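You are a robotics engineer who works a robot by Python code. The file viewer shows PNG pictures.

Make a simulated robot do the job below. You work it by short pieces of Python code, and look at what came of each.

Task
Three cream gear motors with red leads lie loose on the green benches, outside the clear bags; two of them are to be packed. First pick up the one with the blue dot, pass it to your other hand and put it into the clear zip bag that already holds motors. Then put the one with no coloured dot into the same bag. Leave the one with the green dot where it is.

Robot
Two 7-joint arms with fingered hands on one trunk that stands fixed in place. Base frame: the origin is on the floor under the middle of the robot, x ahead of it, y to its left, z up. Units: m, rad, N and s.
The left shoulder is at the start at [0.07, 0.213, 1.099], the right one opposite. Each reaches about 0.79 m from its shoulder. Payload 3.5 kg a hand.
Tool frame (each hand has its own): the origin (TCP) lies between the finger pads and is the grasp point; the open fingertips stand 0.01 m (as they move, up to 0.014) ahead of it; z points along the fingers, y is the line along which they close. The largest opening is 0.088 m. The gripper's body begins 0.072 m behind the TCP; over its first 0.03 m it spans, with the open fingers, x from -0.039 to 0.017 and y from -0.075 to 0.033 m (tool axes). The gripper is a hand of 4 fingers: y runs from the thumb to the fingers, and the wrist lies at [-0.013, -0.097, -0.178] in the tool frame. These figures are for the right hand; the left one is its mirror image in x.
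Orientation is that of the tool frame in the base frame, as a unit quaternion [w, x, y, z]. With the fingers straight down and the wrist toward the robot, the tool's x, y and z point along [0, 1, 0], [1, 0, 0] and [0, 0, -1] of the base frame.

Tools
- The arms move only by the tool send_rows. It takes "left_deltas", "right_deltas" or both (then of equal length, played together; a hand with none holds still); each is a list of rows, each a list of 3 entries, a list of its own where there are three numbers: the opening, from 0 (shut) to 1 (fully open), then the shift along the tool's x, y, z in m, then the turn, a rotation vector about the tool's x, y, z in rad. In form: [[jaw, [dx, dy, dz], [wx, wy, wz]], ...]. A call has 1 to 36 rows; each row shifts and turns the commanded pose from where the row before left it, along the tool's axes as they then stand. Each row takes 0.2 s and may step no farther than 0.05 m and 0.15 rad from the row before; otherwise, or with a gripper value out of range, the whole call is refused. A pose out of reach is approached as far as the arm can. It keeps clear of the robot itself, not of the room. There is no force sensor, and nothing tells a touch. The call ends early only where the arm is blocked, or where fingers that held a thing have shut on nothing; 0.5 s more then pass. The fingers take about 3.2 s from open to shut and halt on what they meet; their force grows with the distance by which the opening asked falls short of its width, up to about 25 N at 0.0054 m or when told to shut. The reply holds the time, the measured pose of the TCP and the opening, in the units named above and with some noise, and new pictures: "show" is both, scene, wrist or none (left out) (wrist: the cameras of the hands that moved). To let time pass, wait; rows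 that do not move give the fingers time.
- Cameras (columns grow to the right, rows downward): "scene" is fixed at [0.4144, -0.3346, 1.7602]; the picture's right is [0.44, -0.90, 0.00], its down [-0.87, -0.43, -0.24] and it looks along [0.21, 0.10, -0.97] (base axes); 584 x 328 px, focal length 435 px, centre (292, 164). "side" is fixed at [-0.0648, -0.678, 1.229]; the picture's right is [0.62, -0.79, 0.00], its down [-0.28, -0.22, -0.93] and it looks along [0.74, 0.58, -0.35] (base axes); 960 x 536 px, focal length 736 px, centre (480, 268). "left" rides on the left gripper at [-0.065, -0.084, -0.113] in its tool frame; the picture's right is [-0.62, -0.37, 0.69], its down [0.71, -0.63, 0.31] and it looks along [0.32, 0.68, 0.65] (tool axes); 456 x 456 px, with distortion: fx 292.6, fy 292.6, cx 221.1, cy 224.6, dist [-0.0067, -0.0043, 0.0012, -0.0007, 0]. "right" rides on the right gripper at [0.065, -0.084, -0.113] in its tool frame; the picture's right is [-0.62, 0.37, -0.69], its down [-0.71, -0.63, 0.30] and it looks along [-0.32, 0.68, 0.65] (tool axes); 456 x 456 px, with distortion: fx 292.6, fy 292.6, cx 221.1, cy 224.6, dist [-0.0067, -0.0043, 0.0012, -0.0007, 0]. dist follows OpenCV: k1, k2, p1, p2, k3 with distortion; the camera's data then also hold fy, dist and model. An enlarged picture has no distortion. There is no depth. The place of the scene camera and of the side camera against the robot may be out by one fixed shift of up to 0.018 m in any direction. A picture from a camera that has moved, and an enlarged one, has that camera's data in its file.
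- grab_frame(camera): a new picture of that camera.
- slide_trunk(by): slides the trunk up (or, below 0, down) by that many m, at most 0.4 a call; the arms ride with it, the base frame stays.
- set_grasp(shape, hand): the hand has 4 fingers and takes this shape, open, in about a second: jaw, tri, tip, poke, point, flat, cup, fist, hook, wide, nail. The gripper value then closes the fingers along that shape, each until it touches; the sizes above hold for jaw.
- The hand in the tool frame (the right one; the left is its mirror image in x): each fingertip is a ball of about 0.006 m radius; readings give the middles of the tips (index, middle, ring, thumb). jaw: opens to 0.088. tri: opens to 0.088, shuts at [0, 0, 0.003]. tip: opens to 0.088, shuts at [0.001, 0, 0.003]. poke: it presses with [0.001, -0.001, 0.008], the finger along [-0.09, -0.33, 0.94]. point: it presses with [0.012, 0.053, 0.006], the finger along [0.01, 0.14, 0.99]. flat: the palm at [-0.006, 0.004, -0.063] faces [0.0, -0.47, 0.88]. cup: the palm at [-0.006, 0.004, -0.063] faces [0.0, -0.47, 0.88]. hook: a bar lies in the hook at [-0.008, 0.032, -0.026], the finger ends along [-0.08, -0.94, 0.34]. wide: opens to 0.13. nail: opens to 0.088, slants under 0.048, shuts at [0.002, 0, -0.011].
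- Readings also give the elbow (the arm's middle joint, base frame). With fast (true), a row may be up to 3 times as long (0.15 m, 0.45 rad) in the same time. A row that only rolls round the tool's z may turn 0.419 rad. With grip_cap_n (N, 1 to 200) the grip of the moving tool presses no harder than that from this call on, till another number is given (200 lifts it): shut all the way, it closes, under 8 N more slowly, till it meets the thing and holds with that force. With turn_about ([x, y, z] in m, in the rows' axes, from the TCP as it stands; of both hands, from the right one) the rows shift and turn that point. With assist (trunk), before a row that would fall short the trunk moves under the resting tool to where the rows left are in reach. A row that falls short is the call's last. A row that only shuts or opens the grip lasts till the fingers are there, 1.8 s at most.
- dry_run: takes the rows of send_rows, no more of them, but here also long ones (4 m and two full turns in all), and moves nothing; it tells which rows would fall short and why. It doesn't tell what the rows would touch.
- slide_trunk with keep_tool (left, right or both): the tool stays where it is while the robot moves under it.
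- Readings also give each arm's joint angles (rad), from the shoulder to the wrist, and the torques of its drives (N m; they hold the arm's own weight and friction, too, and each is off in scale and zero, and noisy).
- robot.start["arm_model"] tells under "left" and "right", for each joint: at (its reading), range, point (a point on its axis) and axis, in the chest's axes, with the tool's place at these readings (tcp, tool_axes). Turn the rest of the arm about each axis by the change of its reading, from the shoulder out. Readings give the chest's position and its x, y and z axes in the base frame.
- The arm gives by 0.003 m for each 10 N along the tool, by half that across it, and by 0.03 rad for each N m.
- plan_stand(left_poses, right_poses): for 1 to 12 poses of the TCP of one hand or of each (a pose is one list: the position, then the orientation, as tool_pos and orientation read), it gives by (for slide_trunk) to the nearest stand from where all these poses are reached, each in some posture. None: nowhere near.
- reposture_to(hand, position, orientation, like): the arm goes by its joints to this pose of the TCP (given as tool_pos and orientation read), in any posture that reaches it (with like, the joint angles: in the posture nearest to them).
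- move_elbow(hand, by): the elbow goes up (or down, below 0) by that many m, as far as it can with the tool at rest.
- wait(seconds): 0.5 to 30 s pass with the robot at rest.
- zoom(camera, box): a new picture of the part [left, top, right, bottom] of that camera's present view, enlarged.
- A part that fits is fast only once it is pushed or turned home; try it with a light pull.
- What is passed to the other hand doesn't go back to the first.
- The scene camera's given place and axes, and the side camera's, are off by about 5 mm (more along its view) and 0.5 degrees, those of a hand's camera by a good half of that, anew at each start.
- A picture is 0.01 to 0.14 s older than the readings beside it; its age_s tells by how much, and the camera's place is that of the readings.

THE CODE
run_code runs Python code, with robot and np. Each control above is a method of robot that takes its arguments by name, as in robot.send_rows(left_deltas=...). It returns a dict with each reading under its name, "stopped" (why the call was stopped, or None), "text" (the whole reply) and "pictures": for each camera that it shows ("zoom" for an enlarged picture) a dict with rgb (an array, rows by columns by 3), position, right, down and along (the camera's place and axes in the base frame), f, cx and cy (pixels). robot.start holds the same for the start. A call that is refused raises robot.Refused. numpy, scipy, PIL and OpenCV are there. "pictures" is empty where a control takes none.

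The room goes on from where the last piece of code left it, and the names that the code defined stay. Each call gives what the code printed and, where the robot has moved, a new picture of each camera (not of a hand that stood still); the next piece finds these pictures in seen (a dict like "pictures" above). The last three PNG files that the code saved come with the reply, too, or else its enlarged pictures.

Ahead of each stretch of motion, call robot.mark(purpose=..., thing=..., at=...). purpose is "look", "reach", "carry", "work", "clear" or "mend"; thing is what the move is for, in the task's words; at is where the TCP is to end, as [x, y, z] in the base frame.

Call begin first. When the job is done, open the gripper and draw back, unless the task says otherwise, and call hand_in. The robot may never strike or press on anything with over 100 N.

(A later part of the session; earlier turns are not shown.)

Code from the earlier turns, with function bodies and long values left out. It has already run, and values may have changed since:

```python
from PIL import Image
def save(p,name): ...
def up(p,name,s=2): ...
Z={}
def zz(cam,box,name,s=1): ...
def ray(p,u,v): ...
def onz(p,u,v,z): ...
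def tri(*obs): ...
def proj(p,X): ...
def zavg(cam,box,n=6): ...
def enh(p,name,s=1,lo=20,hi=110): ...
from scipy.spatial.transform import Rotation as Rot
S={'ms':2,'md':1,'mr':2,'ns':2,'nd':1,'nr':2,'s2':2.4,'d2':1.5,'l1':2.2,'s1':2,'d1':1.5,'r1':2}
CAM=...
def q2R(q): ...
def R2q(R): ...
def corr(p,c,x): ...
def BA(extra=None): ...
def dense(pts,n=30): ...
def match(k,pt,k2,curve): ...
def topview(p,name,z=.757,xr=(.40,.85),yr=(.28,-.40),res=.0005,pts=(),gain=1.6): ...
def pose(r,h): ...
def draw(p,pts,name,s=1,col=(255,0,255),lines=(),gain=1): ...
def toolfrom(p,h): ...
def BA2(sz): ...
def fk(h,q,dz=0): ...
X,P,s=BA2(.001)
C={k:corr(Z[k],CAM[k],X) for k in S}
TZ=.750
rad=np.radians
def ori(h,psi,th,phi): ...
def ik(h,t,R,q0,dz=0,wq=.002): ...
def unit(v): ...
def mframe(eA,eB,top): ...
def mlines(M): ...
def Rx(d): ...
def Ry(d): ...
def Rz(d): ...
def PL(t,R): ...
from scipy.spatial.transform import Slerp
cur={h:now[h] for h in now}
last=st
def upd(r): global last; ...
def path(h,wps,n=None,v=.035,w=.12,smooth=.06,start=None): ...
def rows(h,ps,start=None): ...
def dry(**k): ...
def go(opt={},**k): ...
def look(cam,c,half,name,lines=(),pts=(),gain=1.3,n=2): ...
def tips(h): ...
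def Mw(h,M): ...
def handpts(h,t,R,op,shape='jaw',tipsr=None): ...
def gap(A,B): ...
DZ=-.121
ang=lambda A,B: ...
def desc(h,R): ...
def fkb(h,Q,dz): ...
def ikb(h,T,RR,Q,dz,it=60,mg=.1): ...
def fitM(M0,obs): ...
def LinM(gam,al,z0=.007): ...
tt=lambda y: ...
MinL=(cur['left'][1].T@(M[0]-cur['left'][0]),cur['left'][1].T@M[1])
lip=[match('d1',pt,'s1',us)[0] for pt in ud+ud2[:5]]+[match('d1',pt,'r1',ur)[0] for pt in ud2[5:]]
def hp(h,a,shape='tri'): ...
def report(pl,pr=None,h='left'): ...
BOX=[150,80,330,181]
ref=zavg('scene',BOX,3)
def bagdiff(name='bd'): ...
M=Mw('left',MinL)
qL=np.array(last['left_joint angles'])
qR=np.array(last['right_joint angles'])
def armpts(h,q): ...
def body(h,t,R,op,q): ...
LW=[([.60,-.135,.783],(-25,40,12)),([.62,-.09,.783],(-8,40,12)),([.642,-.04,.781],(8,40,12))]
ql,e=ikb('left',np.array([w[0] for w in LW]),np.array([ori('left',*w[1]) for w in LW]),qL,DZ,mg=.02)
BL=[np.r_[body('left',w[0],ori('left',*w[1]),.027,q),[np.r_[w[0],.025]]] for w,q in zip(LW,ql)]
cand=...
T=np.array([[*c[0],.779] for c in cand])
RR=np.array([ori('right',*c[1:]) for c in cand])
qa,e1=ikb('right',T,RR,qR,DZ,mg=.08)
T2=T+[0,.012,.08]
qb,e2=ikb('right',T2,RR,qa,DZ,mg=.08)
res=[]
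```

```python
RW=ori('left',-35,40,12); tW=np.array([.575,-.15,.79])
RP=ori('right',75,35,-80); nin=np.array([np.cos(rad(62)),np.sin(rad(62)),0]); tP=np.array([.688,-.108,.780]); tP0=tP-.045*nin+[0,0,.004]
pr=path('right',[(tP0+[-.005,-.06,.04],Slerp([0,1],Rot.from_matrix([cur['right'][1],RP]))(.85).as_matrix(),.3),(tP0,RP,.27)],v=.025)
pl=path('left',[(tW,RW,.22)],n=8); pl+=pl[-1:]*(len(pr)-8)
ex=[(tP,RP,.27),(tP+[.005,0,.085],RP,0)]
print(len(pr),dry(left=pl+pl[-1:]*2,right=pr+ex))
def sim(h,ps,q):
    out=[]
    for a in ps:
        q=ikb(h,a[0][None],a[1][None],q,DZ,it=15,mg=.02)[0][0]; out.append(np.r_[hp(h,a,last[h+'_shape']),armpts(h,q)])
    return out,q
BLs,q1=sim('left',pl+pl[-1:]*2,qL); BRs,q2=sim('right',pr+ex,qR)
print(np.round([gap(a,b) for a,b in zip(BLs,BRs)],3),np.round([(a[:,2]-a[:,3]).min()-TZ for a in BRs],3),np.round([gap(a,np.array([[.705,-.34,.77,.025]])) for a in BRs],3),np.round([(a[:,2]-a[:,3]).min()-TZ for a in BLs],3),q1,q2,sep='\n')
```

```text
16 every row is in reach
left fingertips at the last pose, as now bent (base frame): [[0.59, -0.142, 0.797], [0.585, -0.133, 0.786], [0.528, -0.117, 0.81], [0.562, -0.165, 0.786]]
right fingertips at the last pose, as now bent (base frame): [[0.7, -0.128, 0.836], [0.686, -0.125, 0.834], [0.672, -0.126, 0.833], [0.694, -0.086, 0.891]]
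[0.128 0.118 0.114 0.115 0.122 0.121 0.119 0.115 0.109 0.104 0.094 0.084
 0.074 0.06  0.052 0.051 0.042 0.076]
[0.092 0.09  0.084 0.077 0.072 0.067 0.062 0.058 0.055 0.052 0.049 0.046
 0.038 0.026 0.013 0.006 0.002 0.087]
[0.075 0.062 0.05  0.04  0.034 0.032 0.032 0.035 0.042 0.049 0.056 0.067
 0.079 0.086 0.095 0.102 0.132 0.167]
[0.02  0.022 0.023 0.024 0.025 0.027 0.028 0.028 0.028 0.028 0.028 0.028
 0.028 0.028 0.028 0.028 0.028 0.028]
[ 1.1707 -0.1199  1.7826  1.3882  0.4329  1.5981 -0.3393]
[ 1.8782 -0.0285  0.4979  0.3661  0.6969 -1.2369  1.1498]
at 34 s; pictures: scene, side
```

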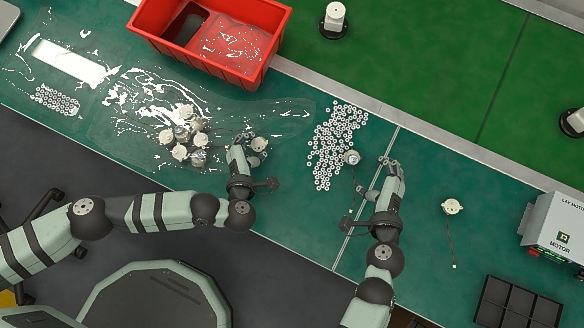

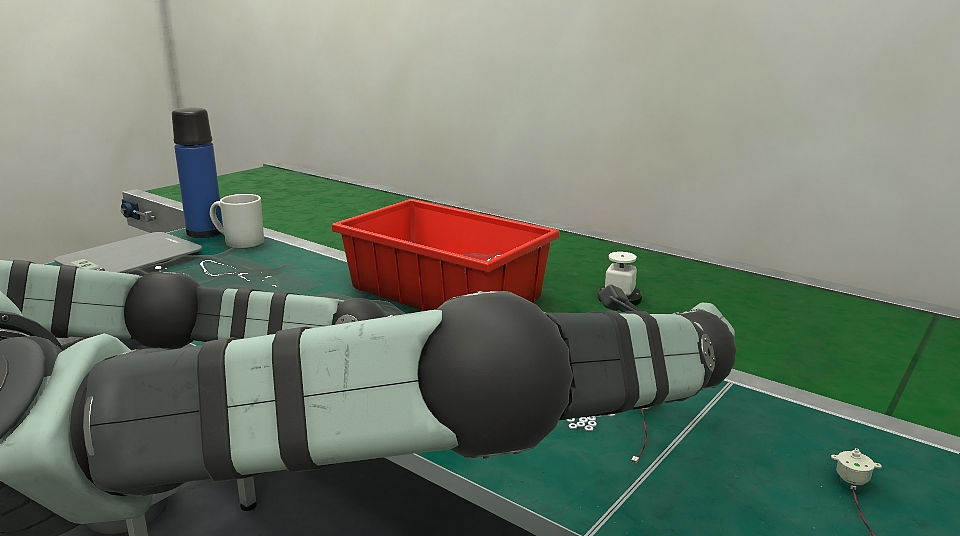

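```python
tP0=tP-.045*nin+[0,0,.006]
pr=path('right',[(tP0+[-.005,-.06,.04],Slerp([0,1],Rot.from_matrix([cur['right'][1],RP]))(.85).as_matrix(),.3),(tP0,RP,.27)],v=.025)
pl=path('left',[(tW,RW,.22)],n=8); pl+=pl[-1:]*(len(pr)-8)
robot.mark(purpose='reach',thing='upper lip of the clear zip bag, to hold its mouth open',at=tP.tolist())
r=go(left=pl,right=pr)
look('right',[.68,-.125,.772],.08,'g1',(),lip+tips('right'),gain=1.8); look('left',[.68,-.125,.772],.08,'g2',(),lip+tips('right'),gain=1.8); look('scene',[.66,-.11,.775],.1,'g3',(),lip)
```

```text
stopped: None clock 37.7 chest [0.0033, 0.0003, 0.9786]
left 16 rows; pos [ 0.5745 -0.1494  0.7907] err [-0.0005  0.0006  0.0007] rot [-0.0052 -0.0013  0.006 ] open 0.0249 
 q [1.166, -0.112, 1.785, 1.417, 0.426, 1.618, -0.34] tau [13.9, -3.29, 5.71, 2.51, -0.67, 0.21, 0.05] 
 tips [[-0.0071, 0.0175, 0.0038], [0.0075, 0.0189, 0.0032], [0.0214, -0.0034, -0.056], [0.0004, -0.0194, 0.002]] elbow [0.3407, 0.153, 0.8725]
right 16 rows; pos [ 0.6679 -0.1484  0.7843] err [ 0.001  -0.0007 -0.0017] rot [-0.0018  0.0031 -0.0016] open 0.0249 
 q [1.883, 0.257, 0.843, 0.819, 0.871, -0.756, 0.96] tau [18.45, -1.02, 3.36, -3.0, -0.58, -0.04, 0.02] 
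 tips [[0.0042, 0.0181, 0.0037], [-0.0083, 0.0184, 0.0033], [-0.0234, 0.0177, -0.0007], [0.0001, -0.0179, 0.0014]] elbow [0.3516, -0.2644, 1.0477]
at 38 s; pictures: scene, right, left, side, g1.png, g2.png, g3.png
```

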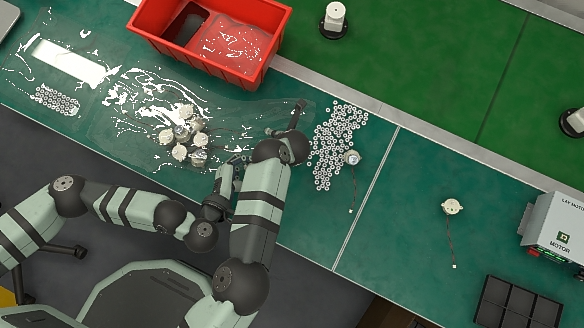

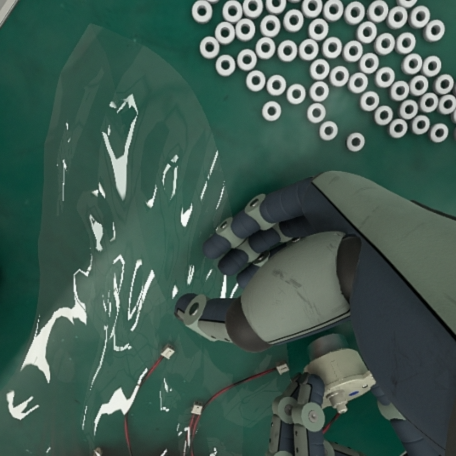

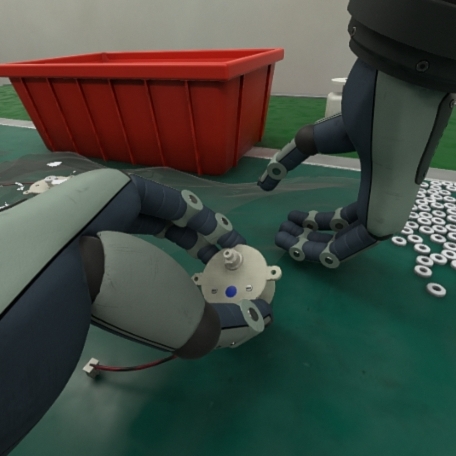

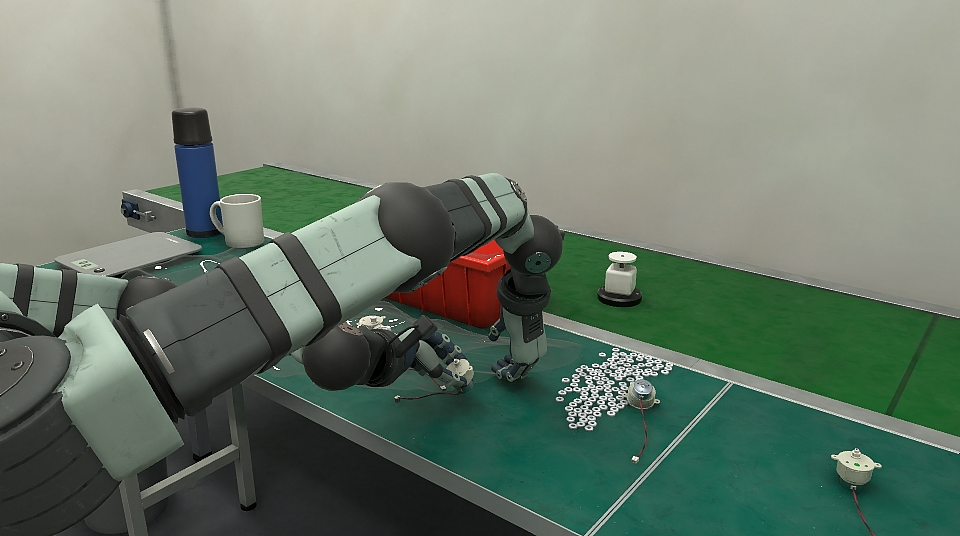

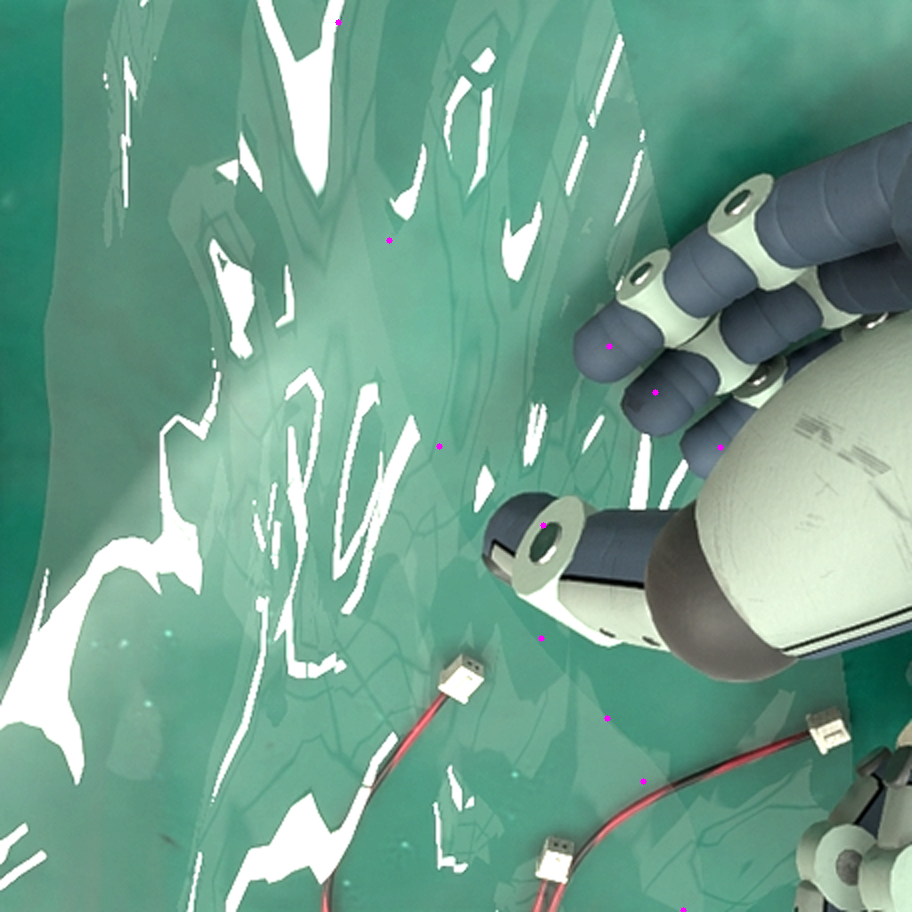

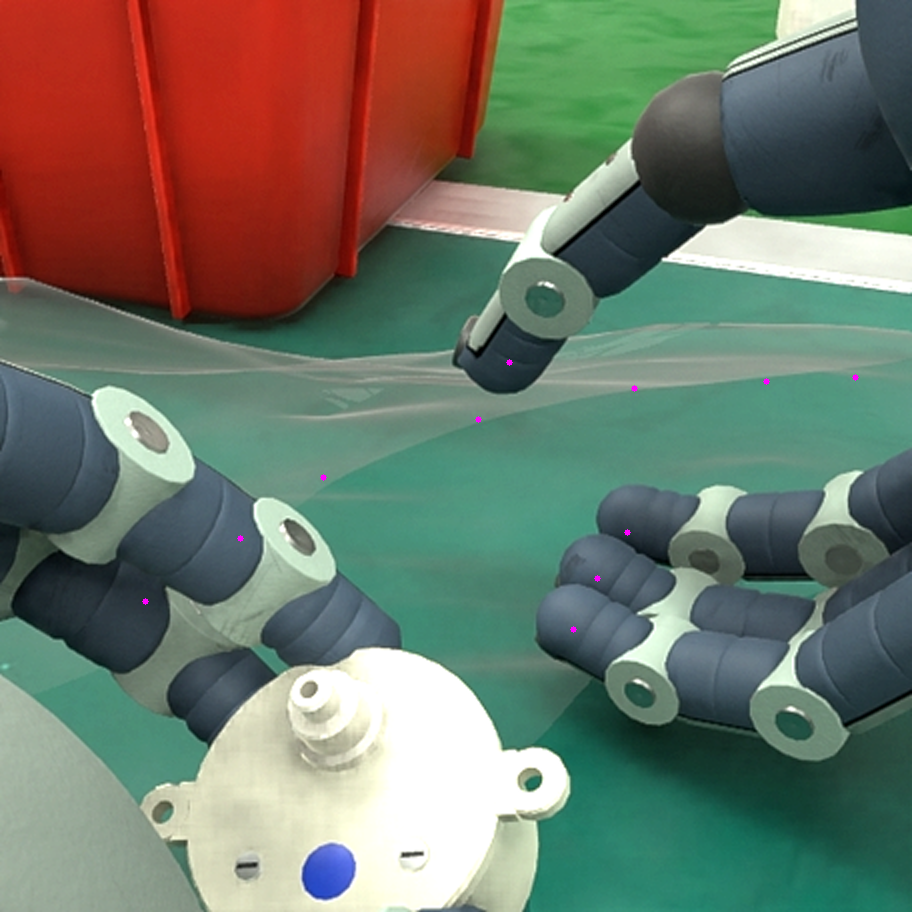

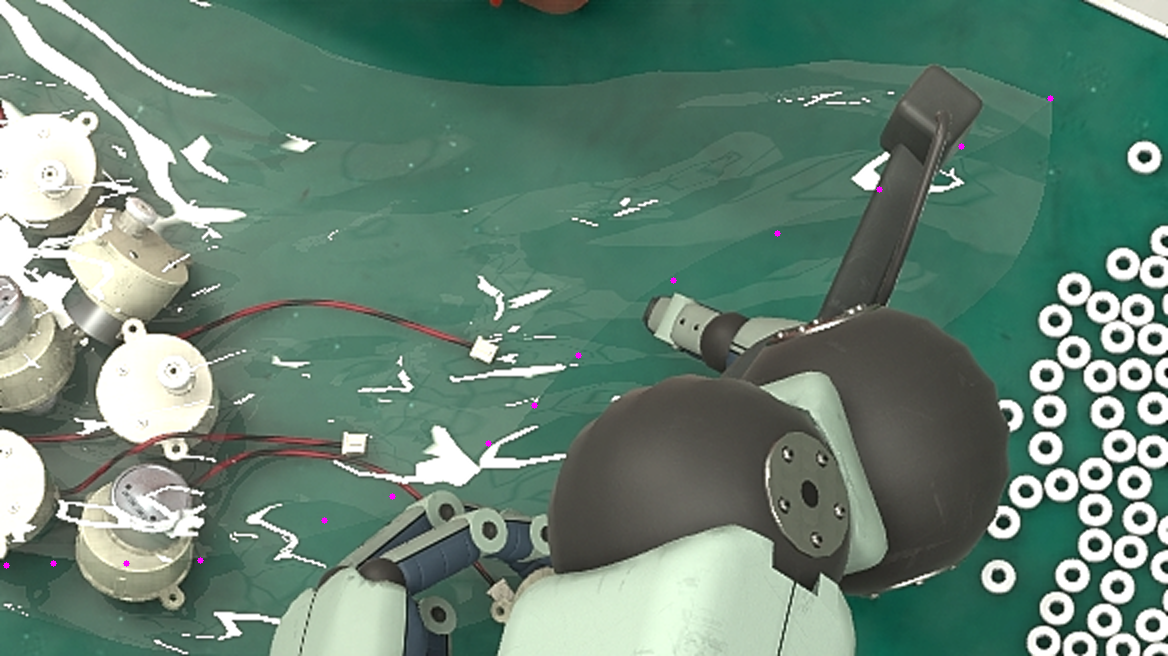

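```python
c1=dense([(335,60),(345,180),(365,290),(400,390),(440,490),(490,570),(540,645),(600,722),(640,780)])
for pt in [(320,487),(400,450),(480,421),(560,400),(640,390),(760,381)]: print(pt,match('g2',pt,'g1',c1))
print(np.array(tips('right')))
t,R=cur['right']
for uv,x in [((639,692),-.031),((794,722),-.033),((702,562),-.001)]:
    o,d=ray(C['g2'],uv[0]/2,uv[1]/2); s=(x-R[:,0]@(o-t))/(R[:,0]@d); q=o+s*d; print(q,R.T@(q-t))
look('side',[.68,-.14,.772],.05,'g4',(),lip+tips('right'),gain=2)
p=zavg('right',[60,140,280,400],5); enh(p,'g5',2,25,110)
```

```text
(320, 487) (array([ 0.6519, -0.1111,  0.7786]), 0.0, array([526.6667, 625.    ]))
(400, 450) (array([ 0.6719, -0.1171,  0.7763]), 0.0, array([463.3333, 527.3333]))
(480, 421) (array([ 0.6904, -0.1254,  0.7742]), 0.0, array([413.3333, 423.3333]))
(560, 400) (array([ 0.7078, -0.1354,  0.7719]), 0.0001, array([373.1667, 313.3333]))
(640, 390) (array([ 0.7235, -0.1471,  0.7687]), 0.0001, array([348.3333, 198.3333]))
(760, 381) (array([ 0.7393, -0.1654,  0.7673]), 0.0019, array([335.,  60.]))
[[ 0.6731 -0.1569  0.7682]
 [ 0.6608 -0.1554  0.7664]
 [ 0.6452 -0.1557  0.7672]
 [ 0.668  -0.1367  0.7979]]
[ 0.6356 -0.1679  0.7663] [-0.031   0.0255 -0.0119]
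[ 0.6291 -0.1891  0.7728] [-0.033   0.0326 -0.0337]
[ 0.6652 -0.1703  0.7707] [-0.001   0.0238 -0.01  ]
at 38 s; pictures: g4.png, g5.png
```

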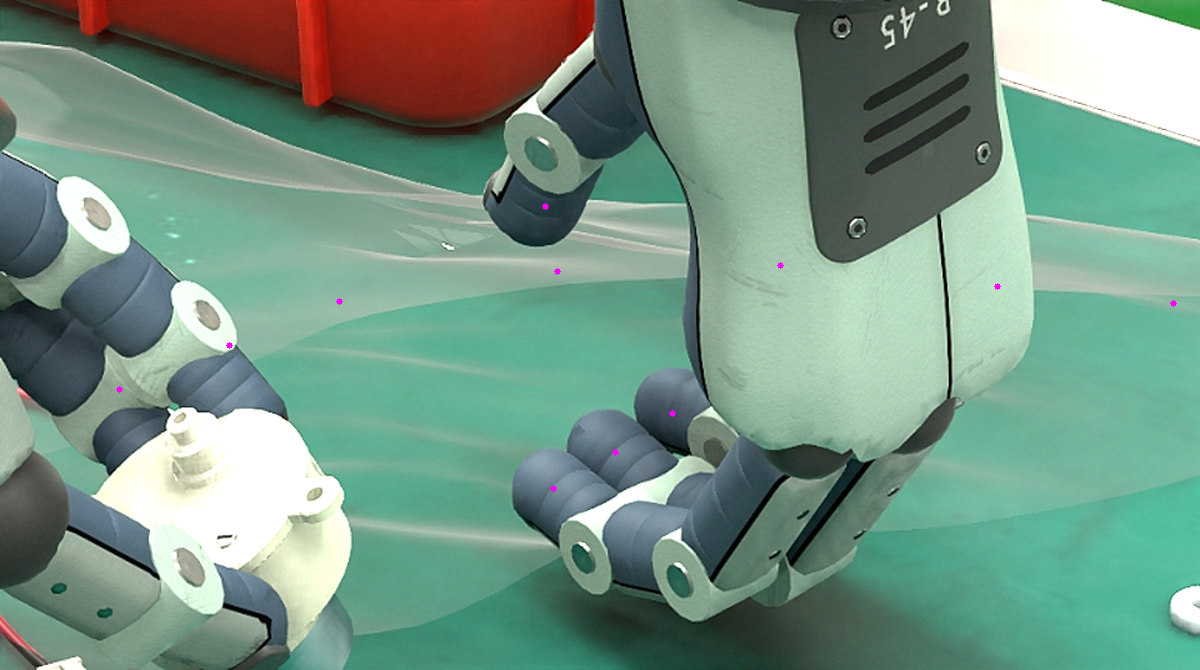

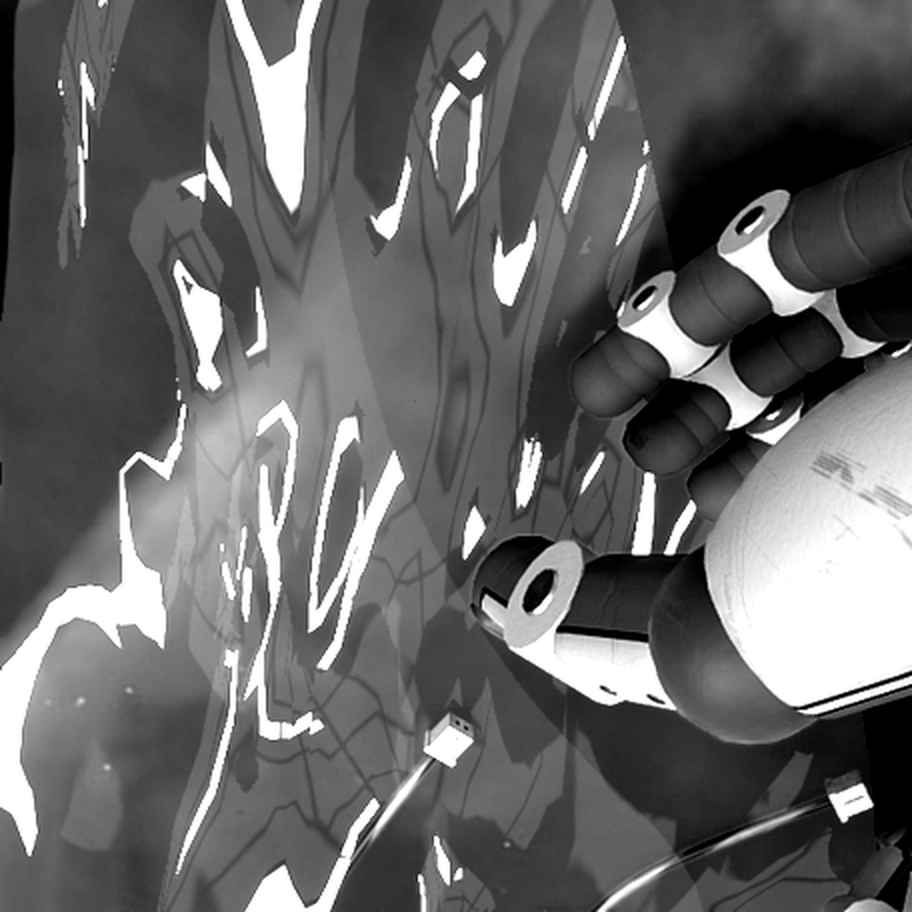

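```python
RP=ori('right',75,39,-83); tP=np.array([.681,-.096,.778])
pr=path('right',[([.671,-.138,.7775],RP,.27),(tP,RP,.27)],n=7)
d=dry(right=pr+[(tP+[.005,-.005,.085],ori('right',80,30,-75),0)]); print(d)
if d.startswith('every'):
    r=go(right=pr); print(np.array(tips('right')))
    look('right',[.68,-.11,.772],.06,'g1',(),(),gain=1.6); look('left',[.68,-.11,.772],.06,'g2',(),(),gain=1.8); look('side',[.68,-.11,.775],.05,'g3',(),(),gain=1.8)
```

```text
every row is in reach
right fingertips at the last pose, as now bent (base frame): [[0.694, -0.108, 0.848], [0.68, -0.108, 0.845], [0.666, -0.11, 0.843], [0.683, -0.09, 0.878]]
stopped: None clock 39.8 chest [0.0034, 0.0007, 0.9784]
right 7 rows; pos [ 0.6803 -0.0961  0.7789] err [-0.0007 -0.0001  0.0009] rot [ 0.0008 -0.0025  0.001 ] open 0.0249 
 q [1.791, -0.03, 0.637, 0.473, 0.85, -1.004, 1.072] tau [19.57, 0.75, 1.8, -3.53, -0.31, 0.09, 0.03] 
 tips [[0.0042, 0.0181, 0.0037], [-0.0083, 0.0184, 0.0033], [-0.0234, 0.0177, -0.0007], [0.0001, -0.0179, 0.0014]] elbow [0.3604, -0.1889, 1.0193]
[[ 0.6844 -0.1056  0.763 ]
 [ 0.6721 -0.1038  0.7618]
 [ 0.6565 -0.1036  0.7634]
 [ 0.6814 -0.0837  0.7918]]
at 40 s; pictures: scene, right, side, g1.png, g2.png, g3.png
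```

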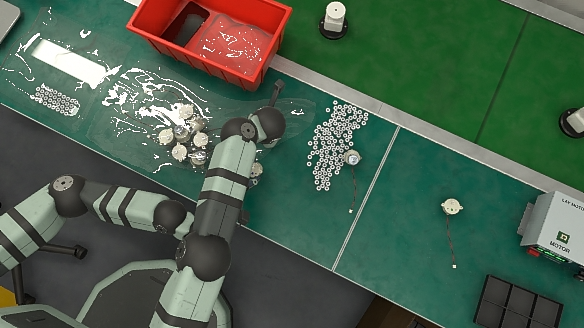

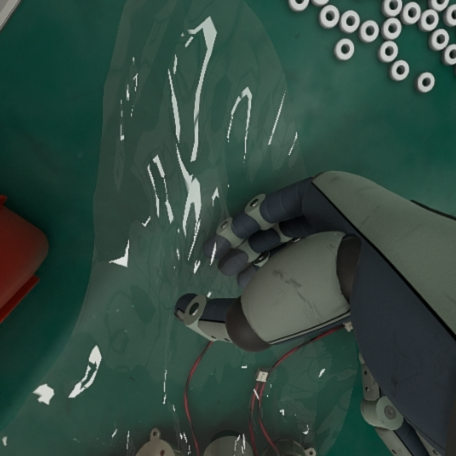

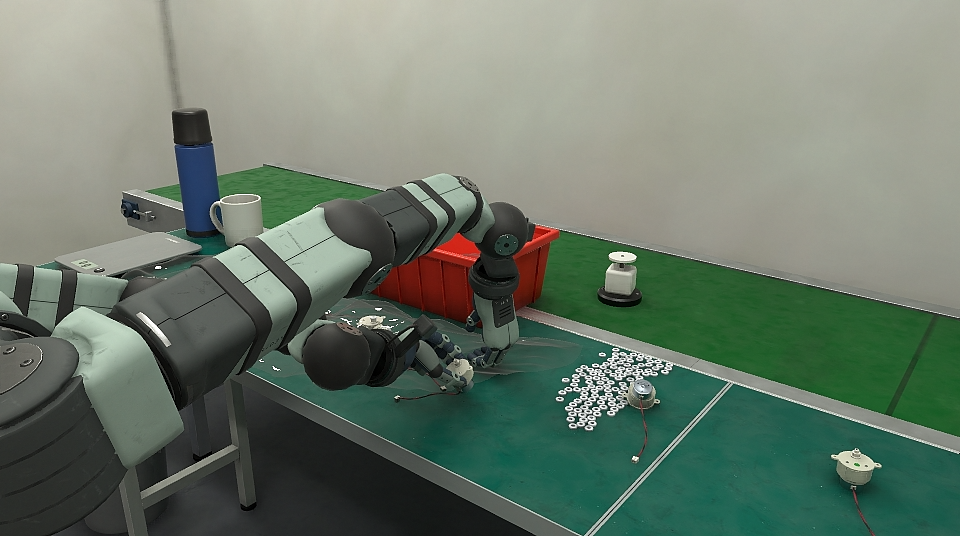

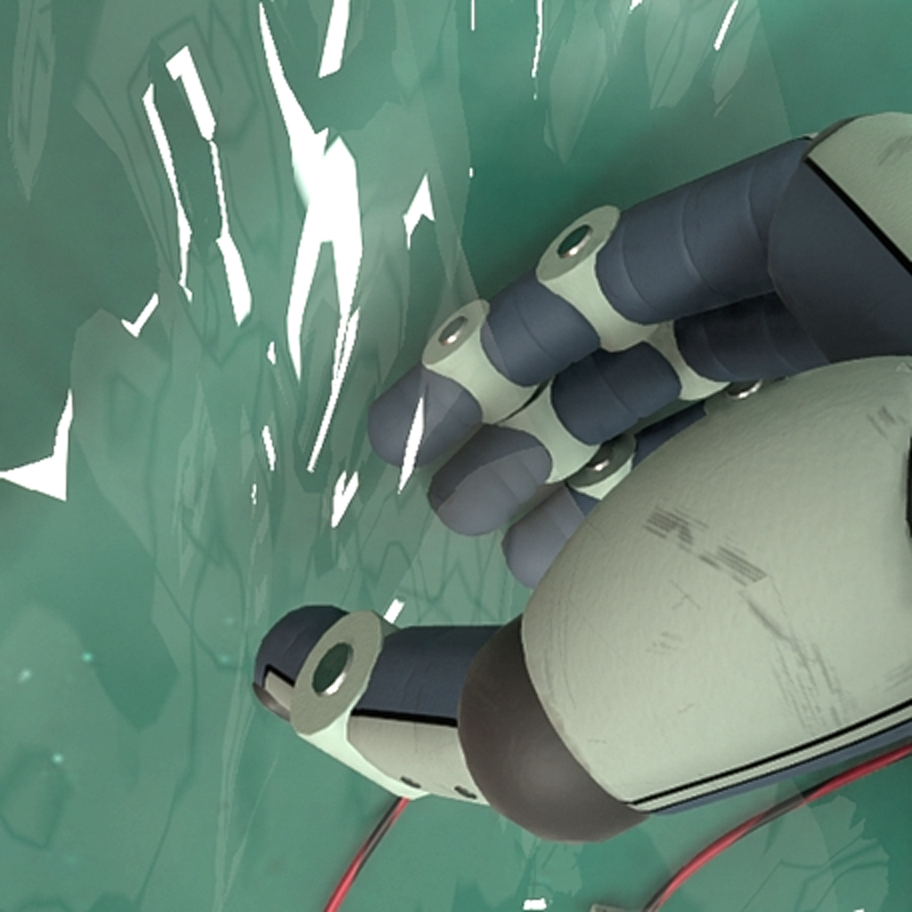

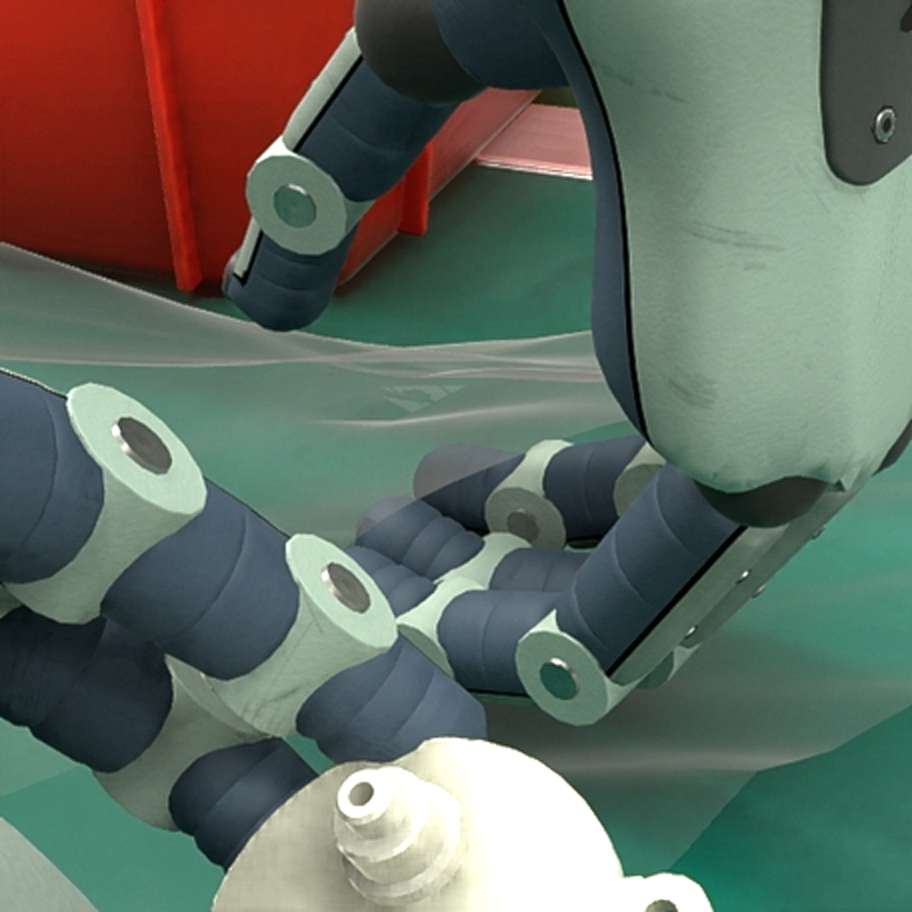

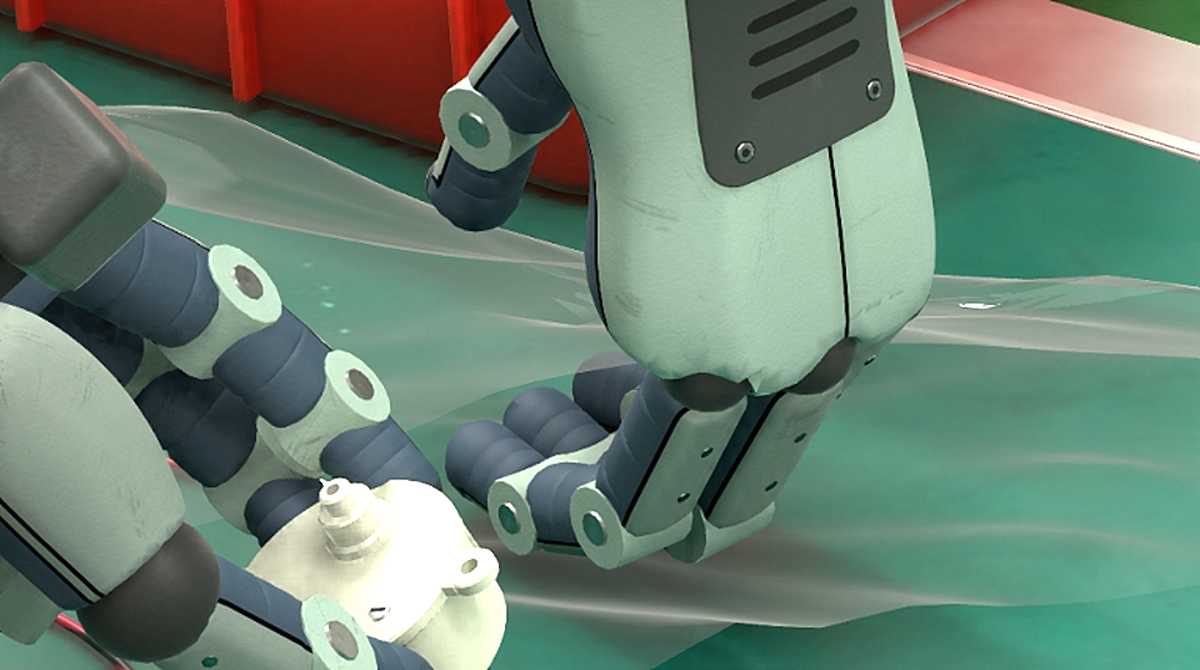

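```python
RP2=ori('right',78,33,-77); tP2=np.array([.688,-.092,.835])
robot.mark(purpose='work',thing='upper lip of the clear zip bag, lifted to open the mouth',at=tP2.tolist())
a=(cur['right'][0],cur['right'][1],0.)
r=go(dict(grip_cap_n=10),right=[a]+path('right',[(tP2,RP2,0.)],n=7,start=a))
look('right',[.68,-.10,.81],.2,'g1',(),(),gain=1.6); look('left',[.66,-.09,.80],.11,'g2',(),(),gain=1.8); look('side',[.66,-.10,.80],.09,'g3',(),(),gain=1.8)
```

```text
stopped: None clock 44.1 chest [0.0034, 0.0007, 0.9784]
right 8 rows; pos [ 0.688  -0.0927  0.8344] err [ 0.     -0.0007 -0.0006] rot [-0.0013  0.0003 -0.0038] open 0.0001 
 q [1.888, 0.058, 0.763, 0.559, 0.845, -0.955, 0.946] tau [19.37, 0.45, 1.9, -3.84, -0.57, -0.04, 0.06] 
 tips [[0.0045, 0.0032, 0.0035], [-0.0092, 0.0018, 0.0051], [-0.0224, -0.001, 0.0003], [-0.001, -0.006, 0.0043]] elbow [0.3578, -0.2105, 1.0512]
at 45 s; pictures: scene, right, side, g1.png, g2.png, g3.png
```

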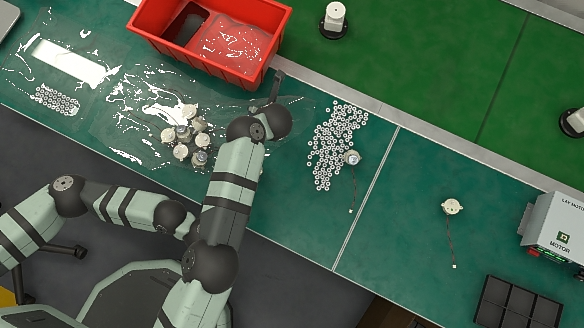

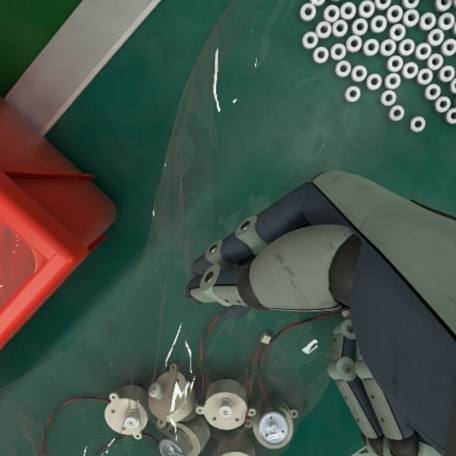

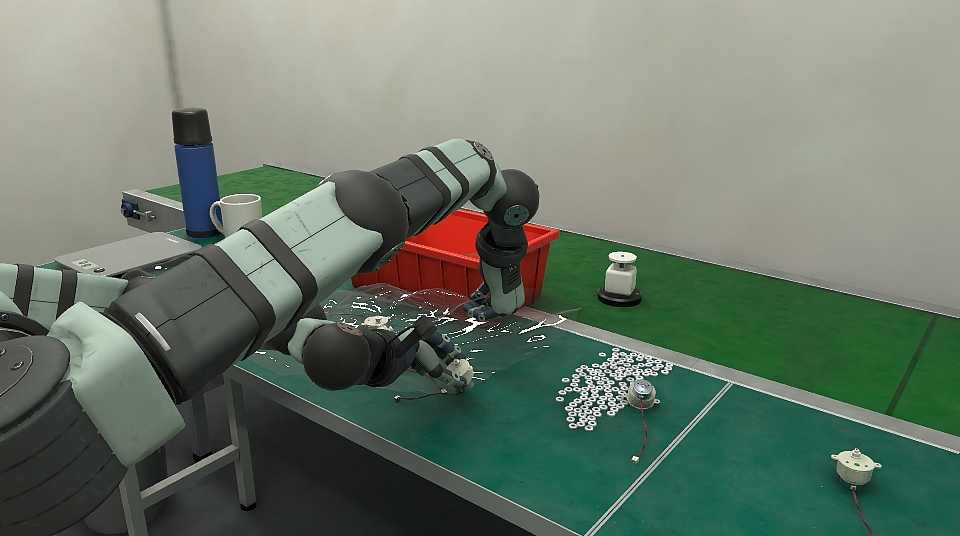

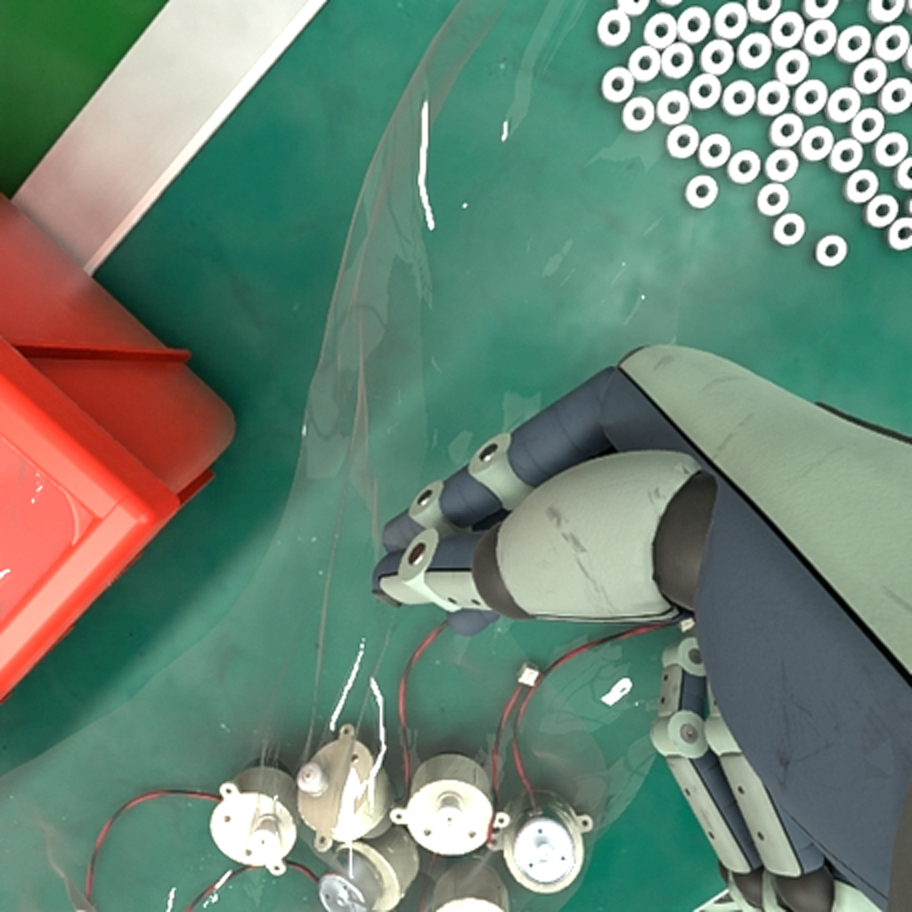

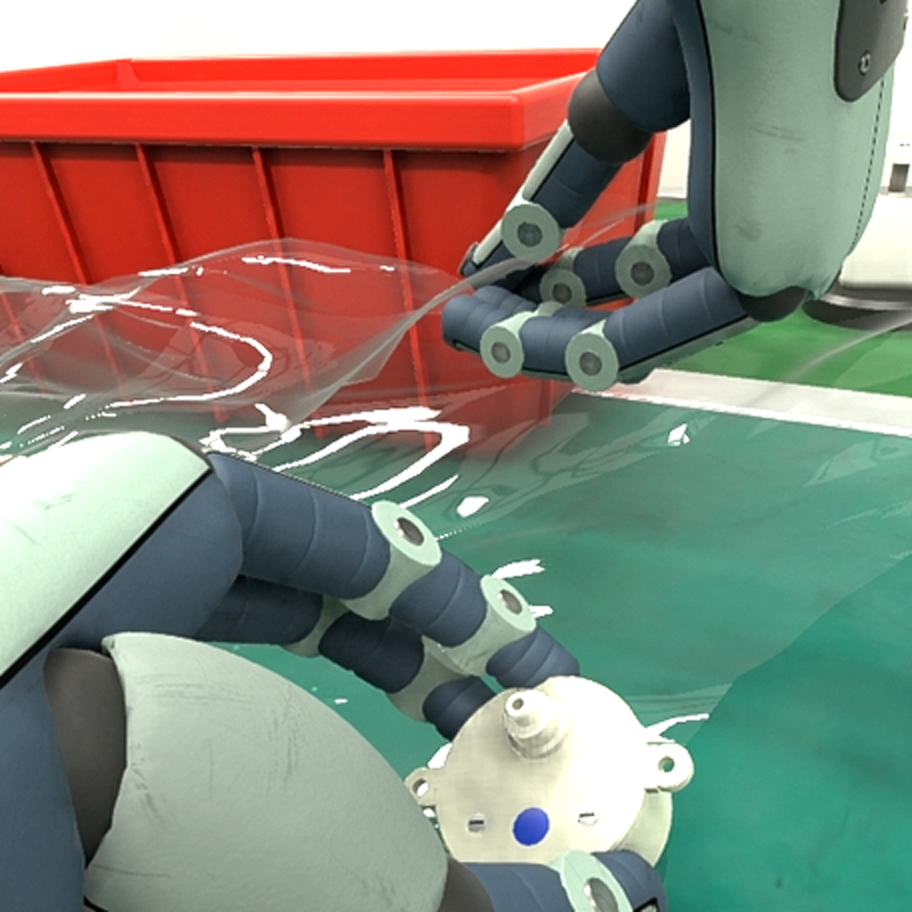

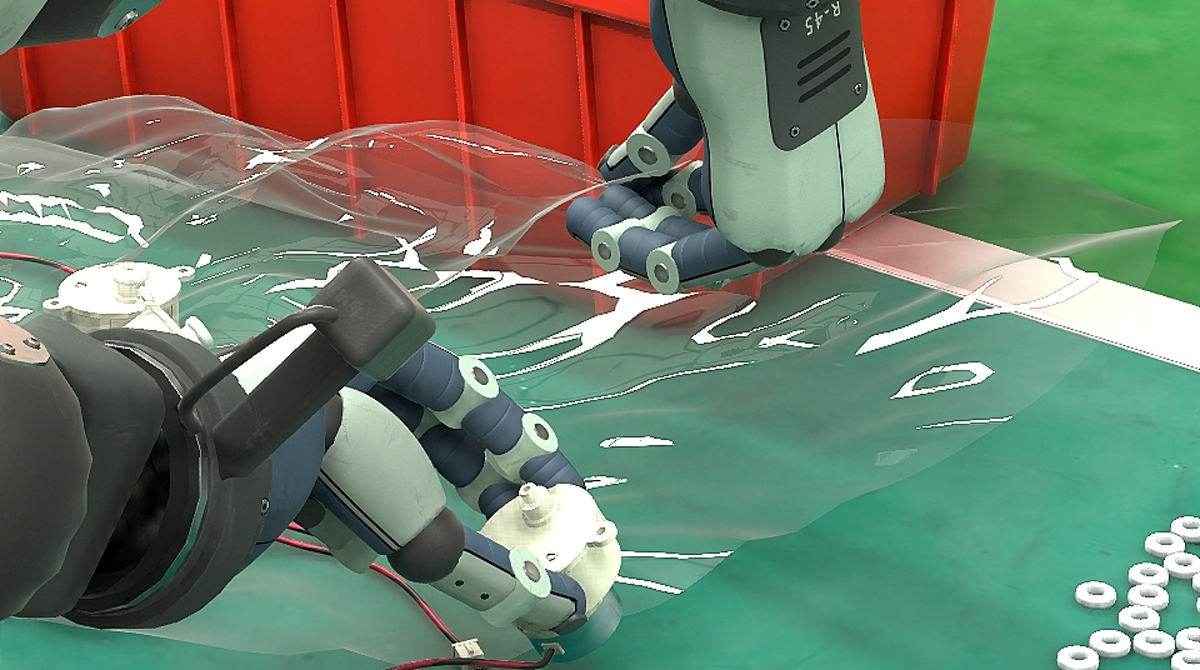

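```python
def grab(cam,box,name,s,lo=20,hi=110,n=4):
    Z[name]=zavg(cam,box,n); CAM[name]=cam; S[name]=s; C[name]=corr(Z[name],cam,X); enh(Z[name],name,s,lo,hi)
grab('right',[150,256,350,456],'e1',2.2); grab('left',[0,90,260,350],'e2',2.2); grab('scene',[120,90,280,180],'e3',2.2,20,130)
```

```text
at 46 s; pictures: e1.png, e2.png, e3.png
```

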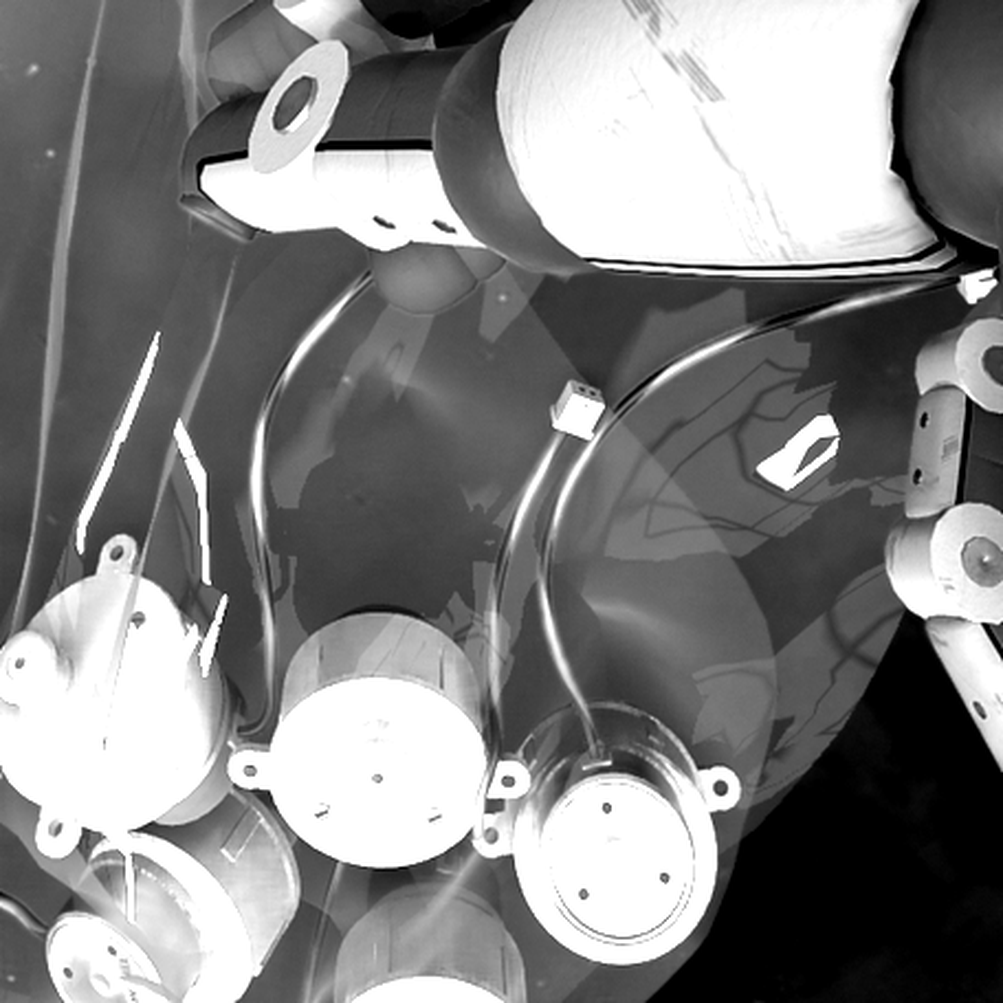

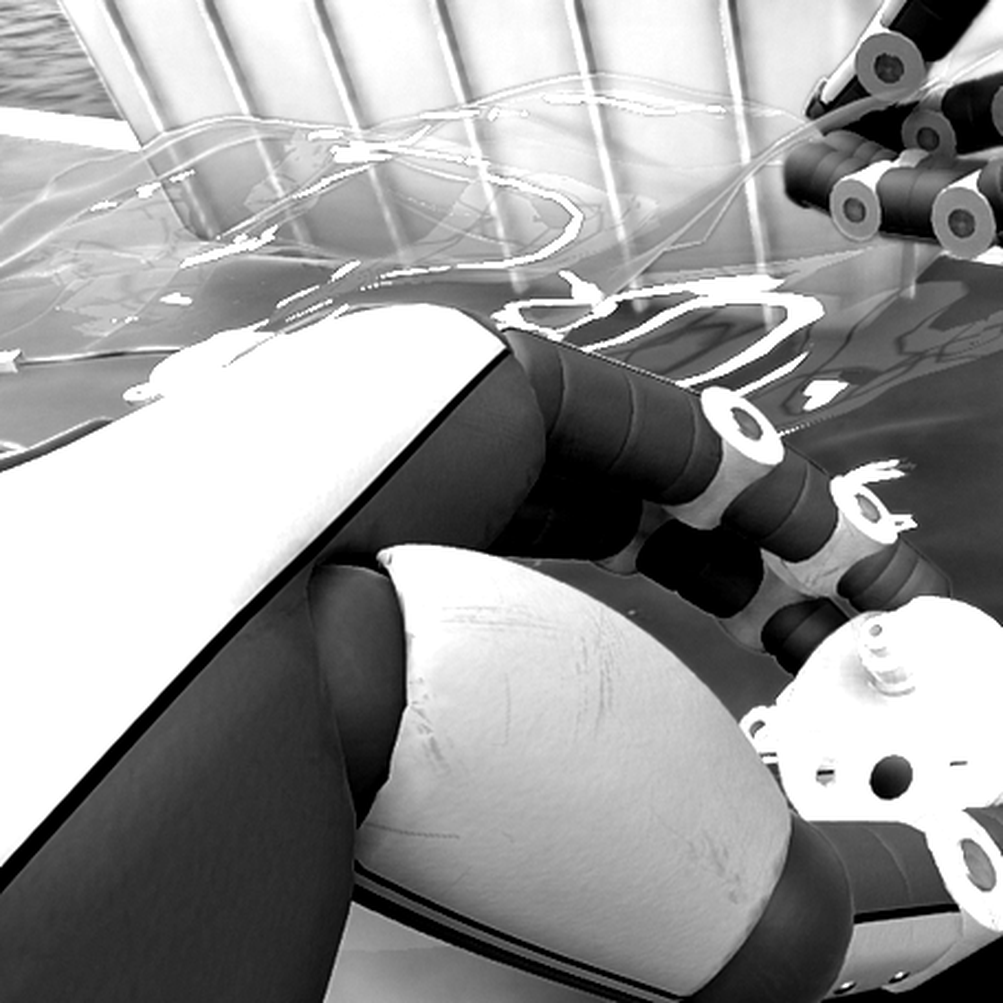

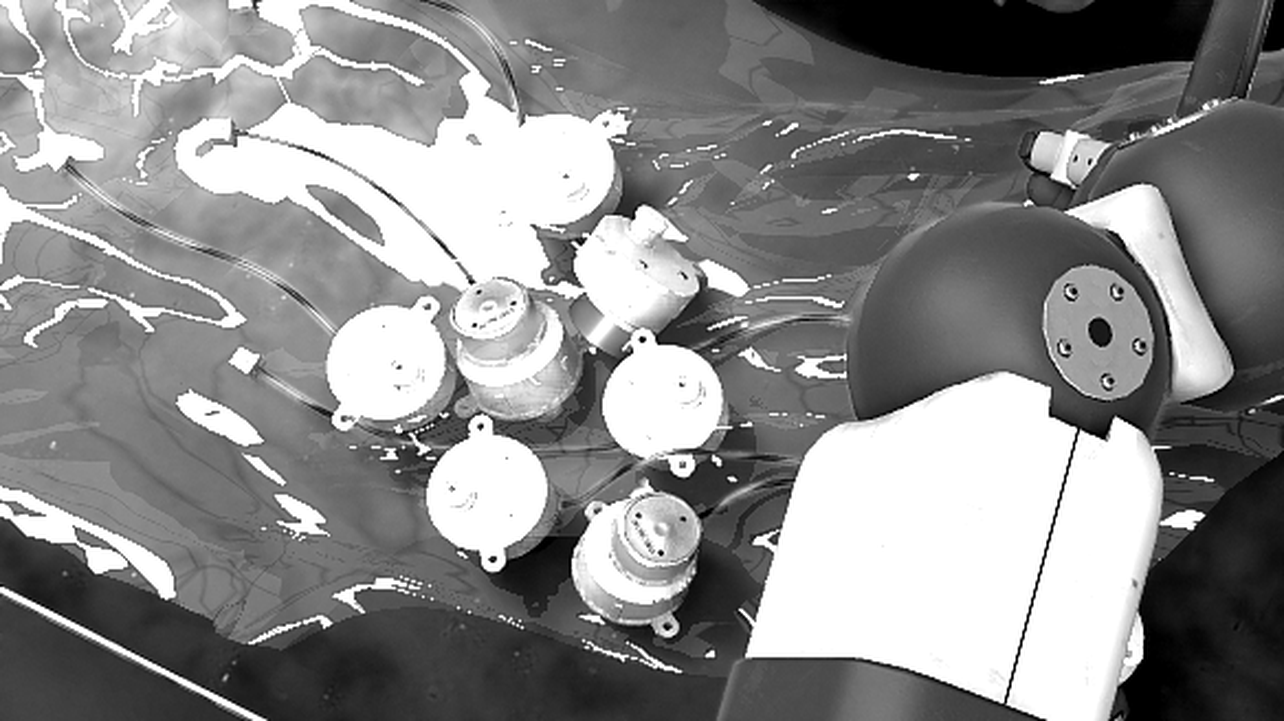

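```python
cu=[(505,272),(550,330),(600,390),(650,455),(690,510),(750,590),(775,680),(765,760),(735,850)]
c2=dense([(880,100),(810,125),(740,180),(680,235),(600,300),(560,330),(450,430),(350,520)]); c3=dense([(330,560),(420,530),(520,537),(570,535),(700,510),(780,470),(900,370),(1050,220)])
cg=dense([(600,185),(540,210),(500,250),(430,285),(350,330),(250,370)])
for pt in cu: print(pt,*match('e1',pt,'e2',c2)[:2],*match('e1',pt,'g3',cg)[:2],*match('e1',pt,'e3',c3)[:2])
print('lower lip')
cl=dense([(600,150),(650,230),(672,290),(675,345)])
for pt in [(1010,420),(900,475),(800,533),(735,548)]: print(pt,*match('g3',pt,'g1',cl),onz(C['g3'],pt[0]/1.25,pt[1]/1.25,.752))
print('conn',tri((C['e1'],578/2.2,410/2.2),(C['g1'],528/2,675/2)),onz(C['e1'],578/2.2,410/2.2,.753))
print(onz(C['e3'],661/2.2,530/2.2,.785),onz(C['e3'],663/2.2,402/2.2,.779),onz(C['e3'],640/2.2,270/2.2,.778))
```

```text
(505, 272) [ 0.6638 -0.1015  0.845 ] 0.0001 [ 0.662  -0.0993  0.843 ] 0.0015 [ 0.666  -0.1014  0.8502] 0.0016
(550, 330) [ 0.6564 -0.1006  0.8453] 0.0 [ 0.6565 -0.1006  0.8455] 0.0 [ 0.6635 -0.1038  0.8597] 0.0015
(600, 390) [ 0.6485 -0.1     0.8457] 0.0 [ 0.6482 -0.0998  0.8454] 0.0 [ 0.6611 -0.106   0.8684] 0.0015
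(650, 455) [ 0.6381 -0.0979  0.8431] 0.0 [ 0.6395 -0.0988  0.8452] 0.0 [ 0.6589 -0.108   0.8764] 0.0015
(690, 510) [ 0.6291 -0.096   0.8407] 0.0 [ 0.628  -0.0954  0.8391] 0.0 [ 0.6573 -0.1093  0.8823] 0.0013
(750, 590) [ 0.6137 -0.0925  0.8356] 0.0 [ 0.6135 -0.0924  0.8353] 0.0 [ 0.6552 -0.1112  0.8899] 0.0012
(775, 680) [ 0.5966 -0.084   0.8277] 0.0 [ 0.5982 -0.0848  0.8296] 0.0001 [ 0.6538 -0.1115  0.8958] 0.0
(765, 760) [ 0.5748 -0.0687  0.8119] 0.0 [ 0.5824 -0.0726  0.8206] 0.0001 [ 0.6303 -0.0972  0.8741] 0.0
(735, 850) [ 0.5668 -0.0588  0.808 ] 0.0042 [ 0.5678 -0.0575  0.8129] 0.0005 [ 0.5876 -0.0685  0.8343] 0.0
lower lip
(1010, 420) [ 0.7033 -0.2026  0.7903] 0.0 [650.7333 232.    ] [ 0.7686 -0.1622  0.752 ]
(900, 475) [ 0.6716 -0.1896  0.7828] 0.0 [674.7 339.5] [ 0.7212 -0.1567  0.752 ]
(800, 533) [ 0.6593 -0.1819  0.7686] 0.0123 [675. 345.] [ 0.6767 -0.1546  0.752 ]
(735, 548) [ 0.6532 -0.1761  0.7651] 0.0207 [675. 345.] [ 0.6591 -0.1459  0.752 ]
conn (array([ 0.8089, -0.2003,  1.1321]), [0.0, 0.0]) [ 0.5963 -0.0634  0.753 ]
[ 0.55   -0.0259  0.785 ] [ 0.5852 -0.0055  0.779 ] [0.6181 0.0209 0.778 ]
at 46 s; pictures: none, as the robot has not moved
```

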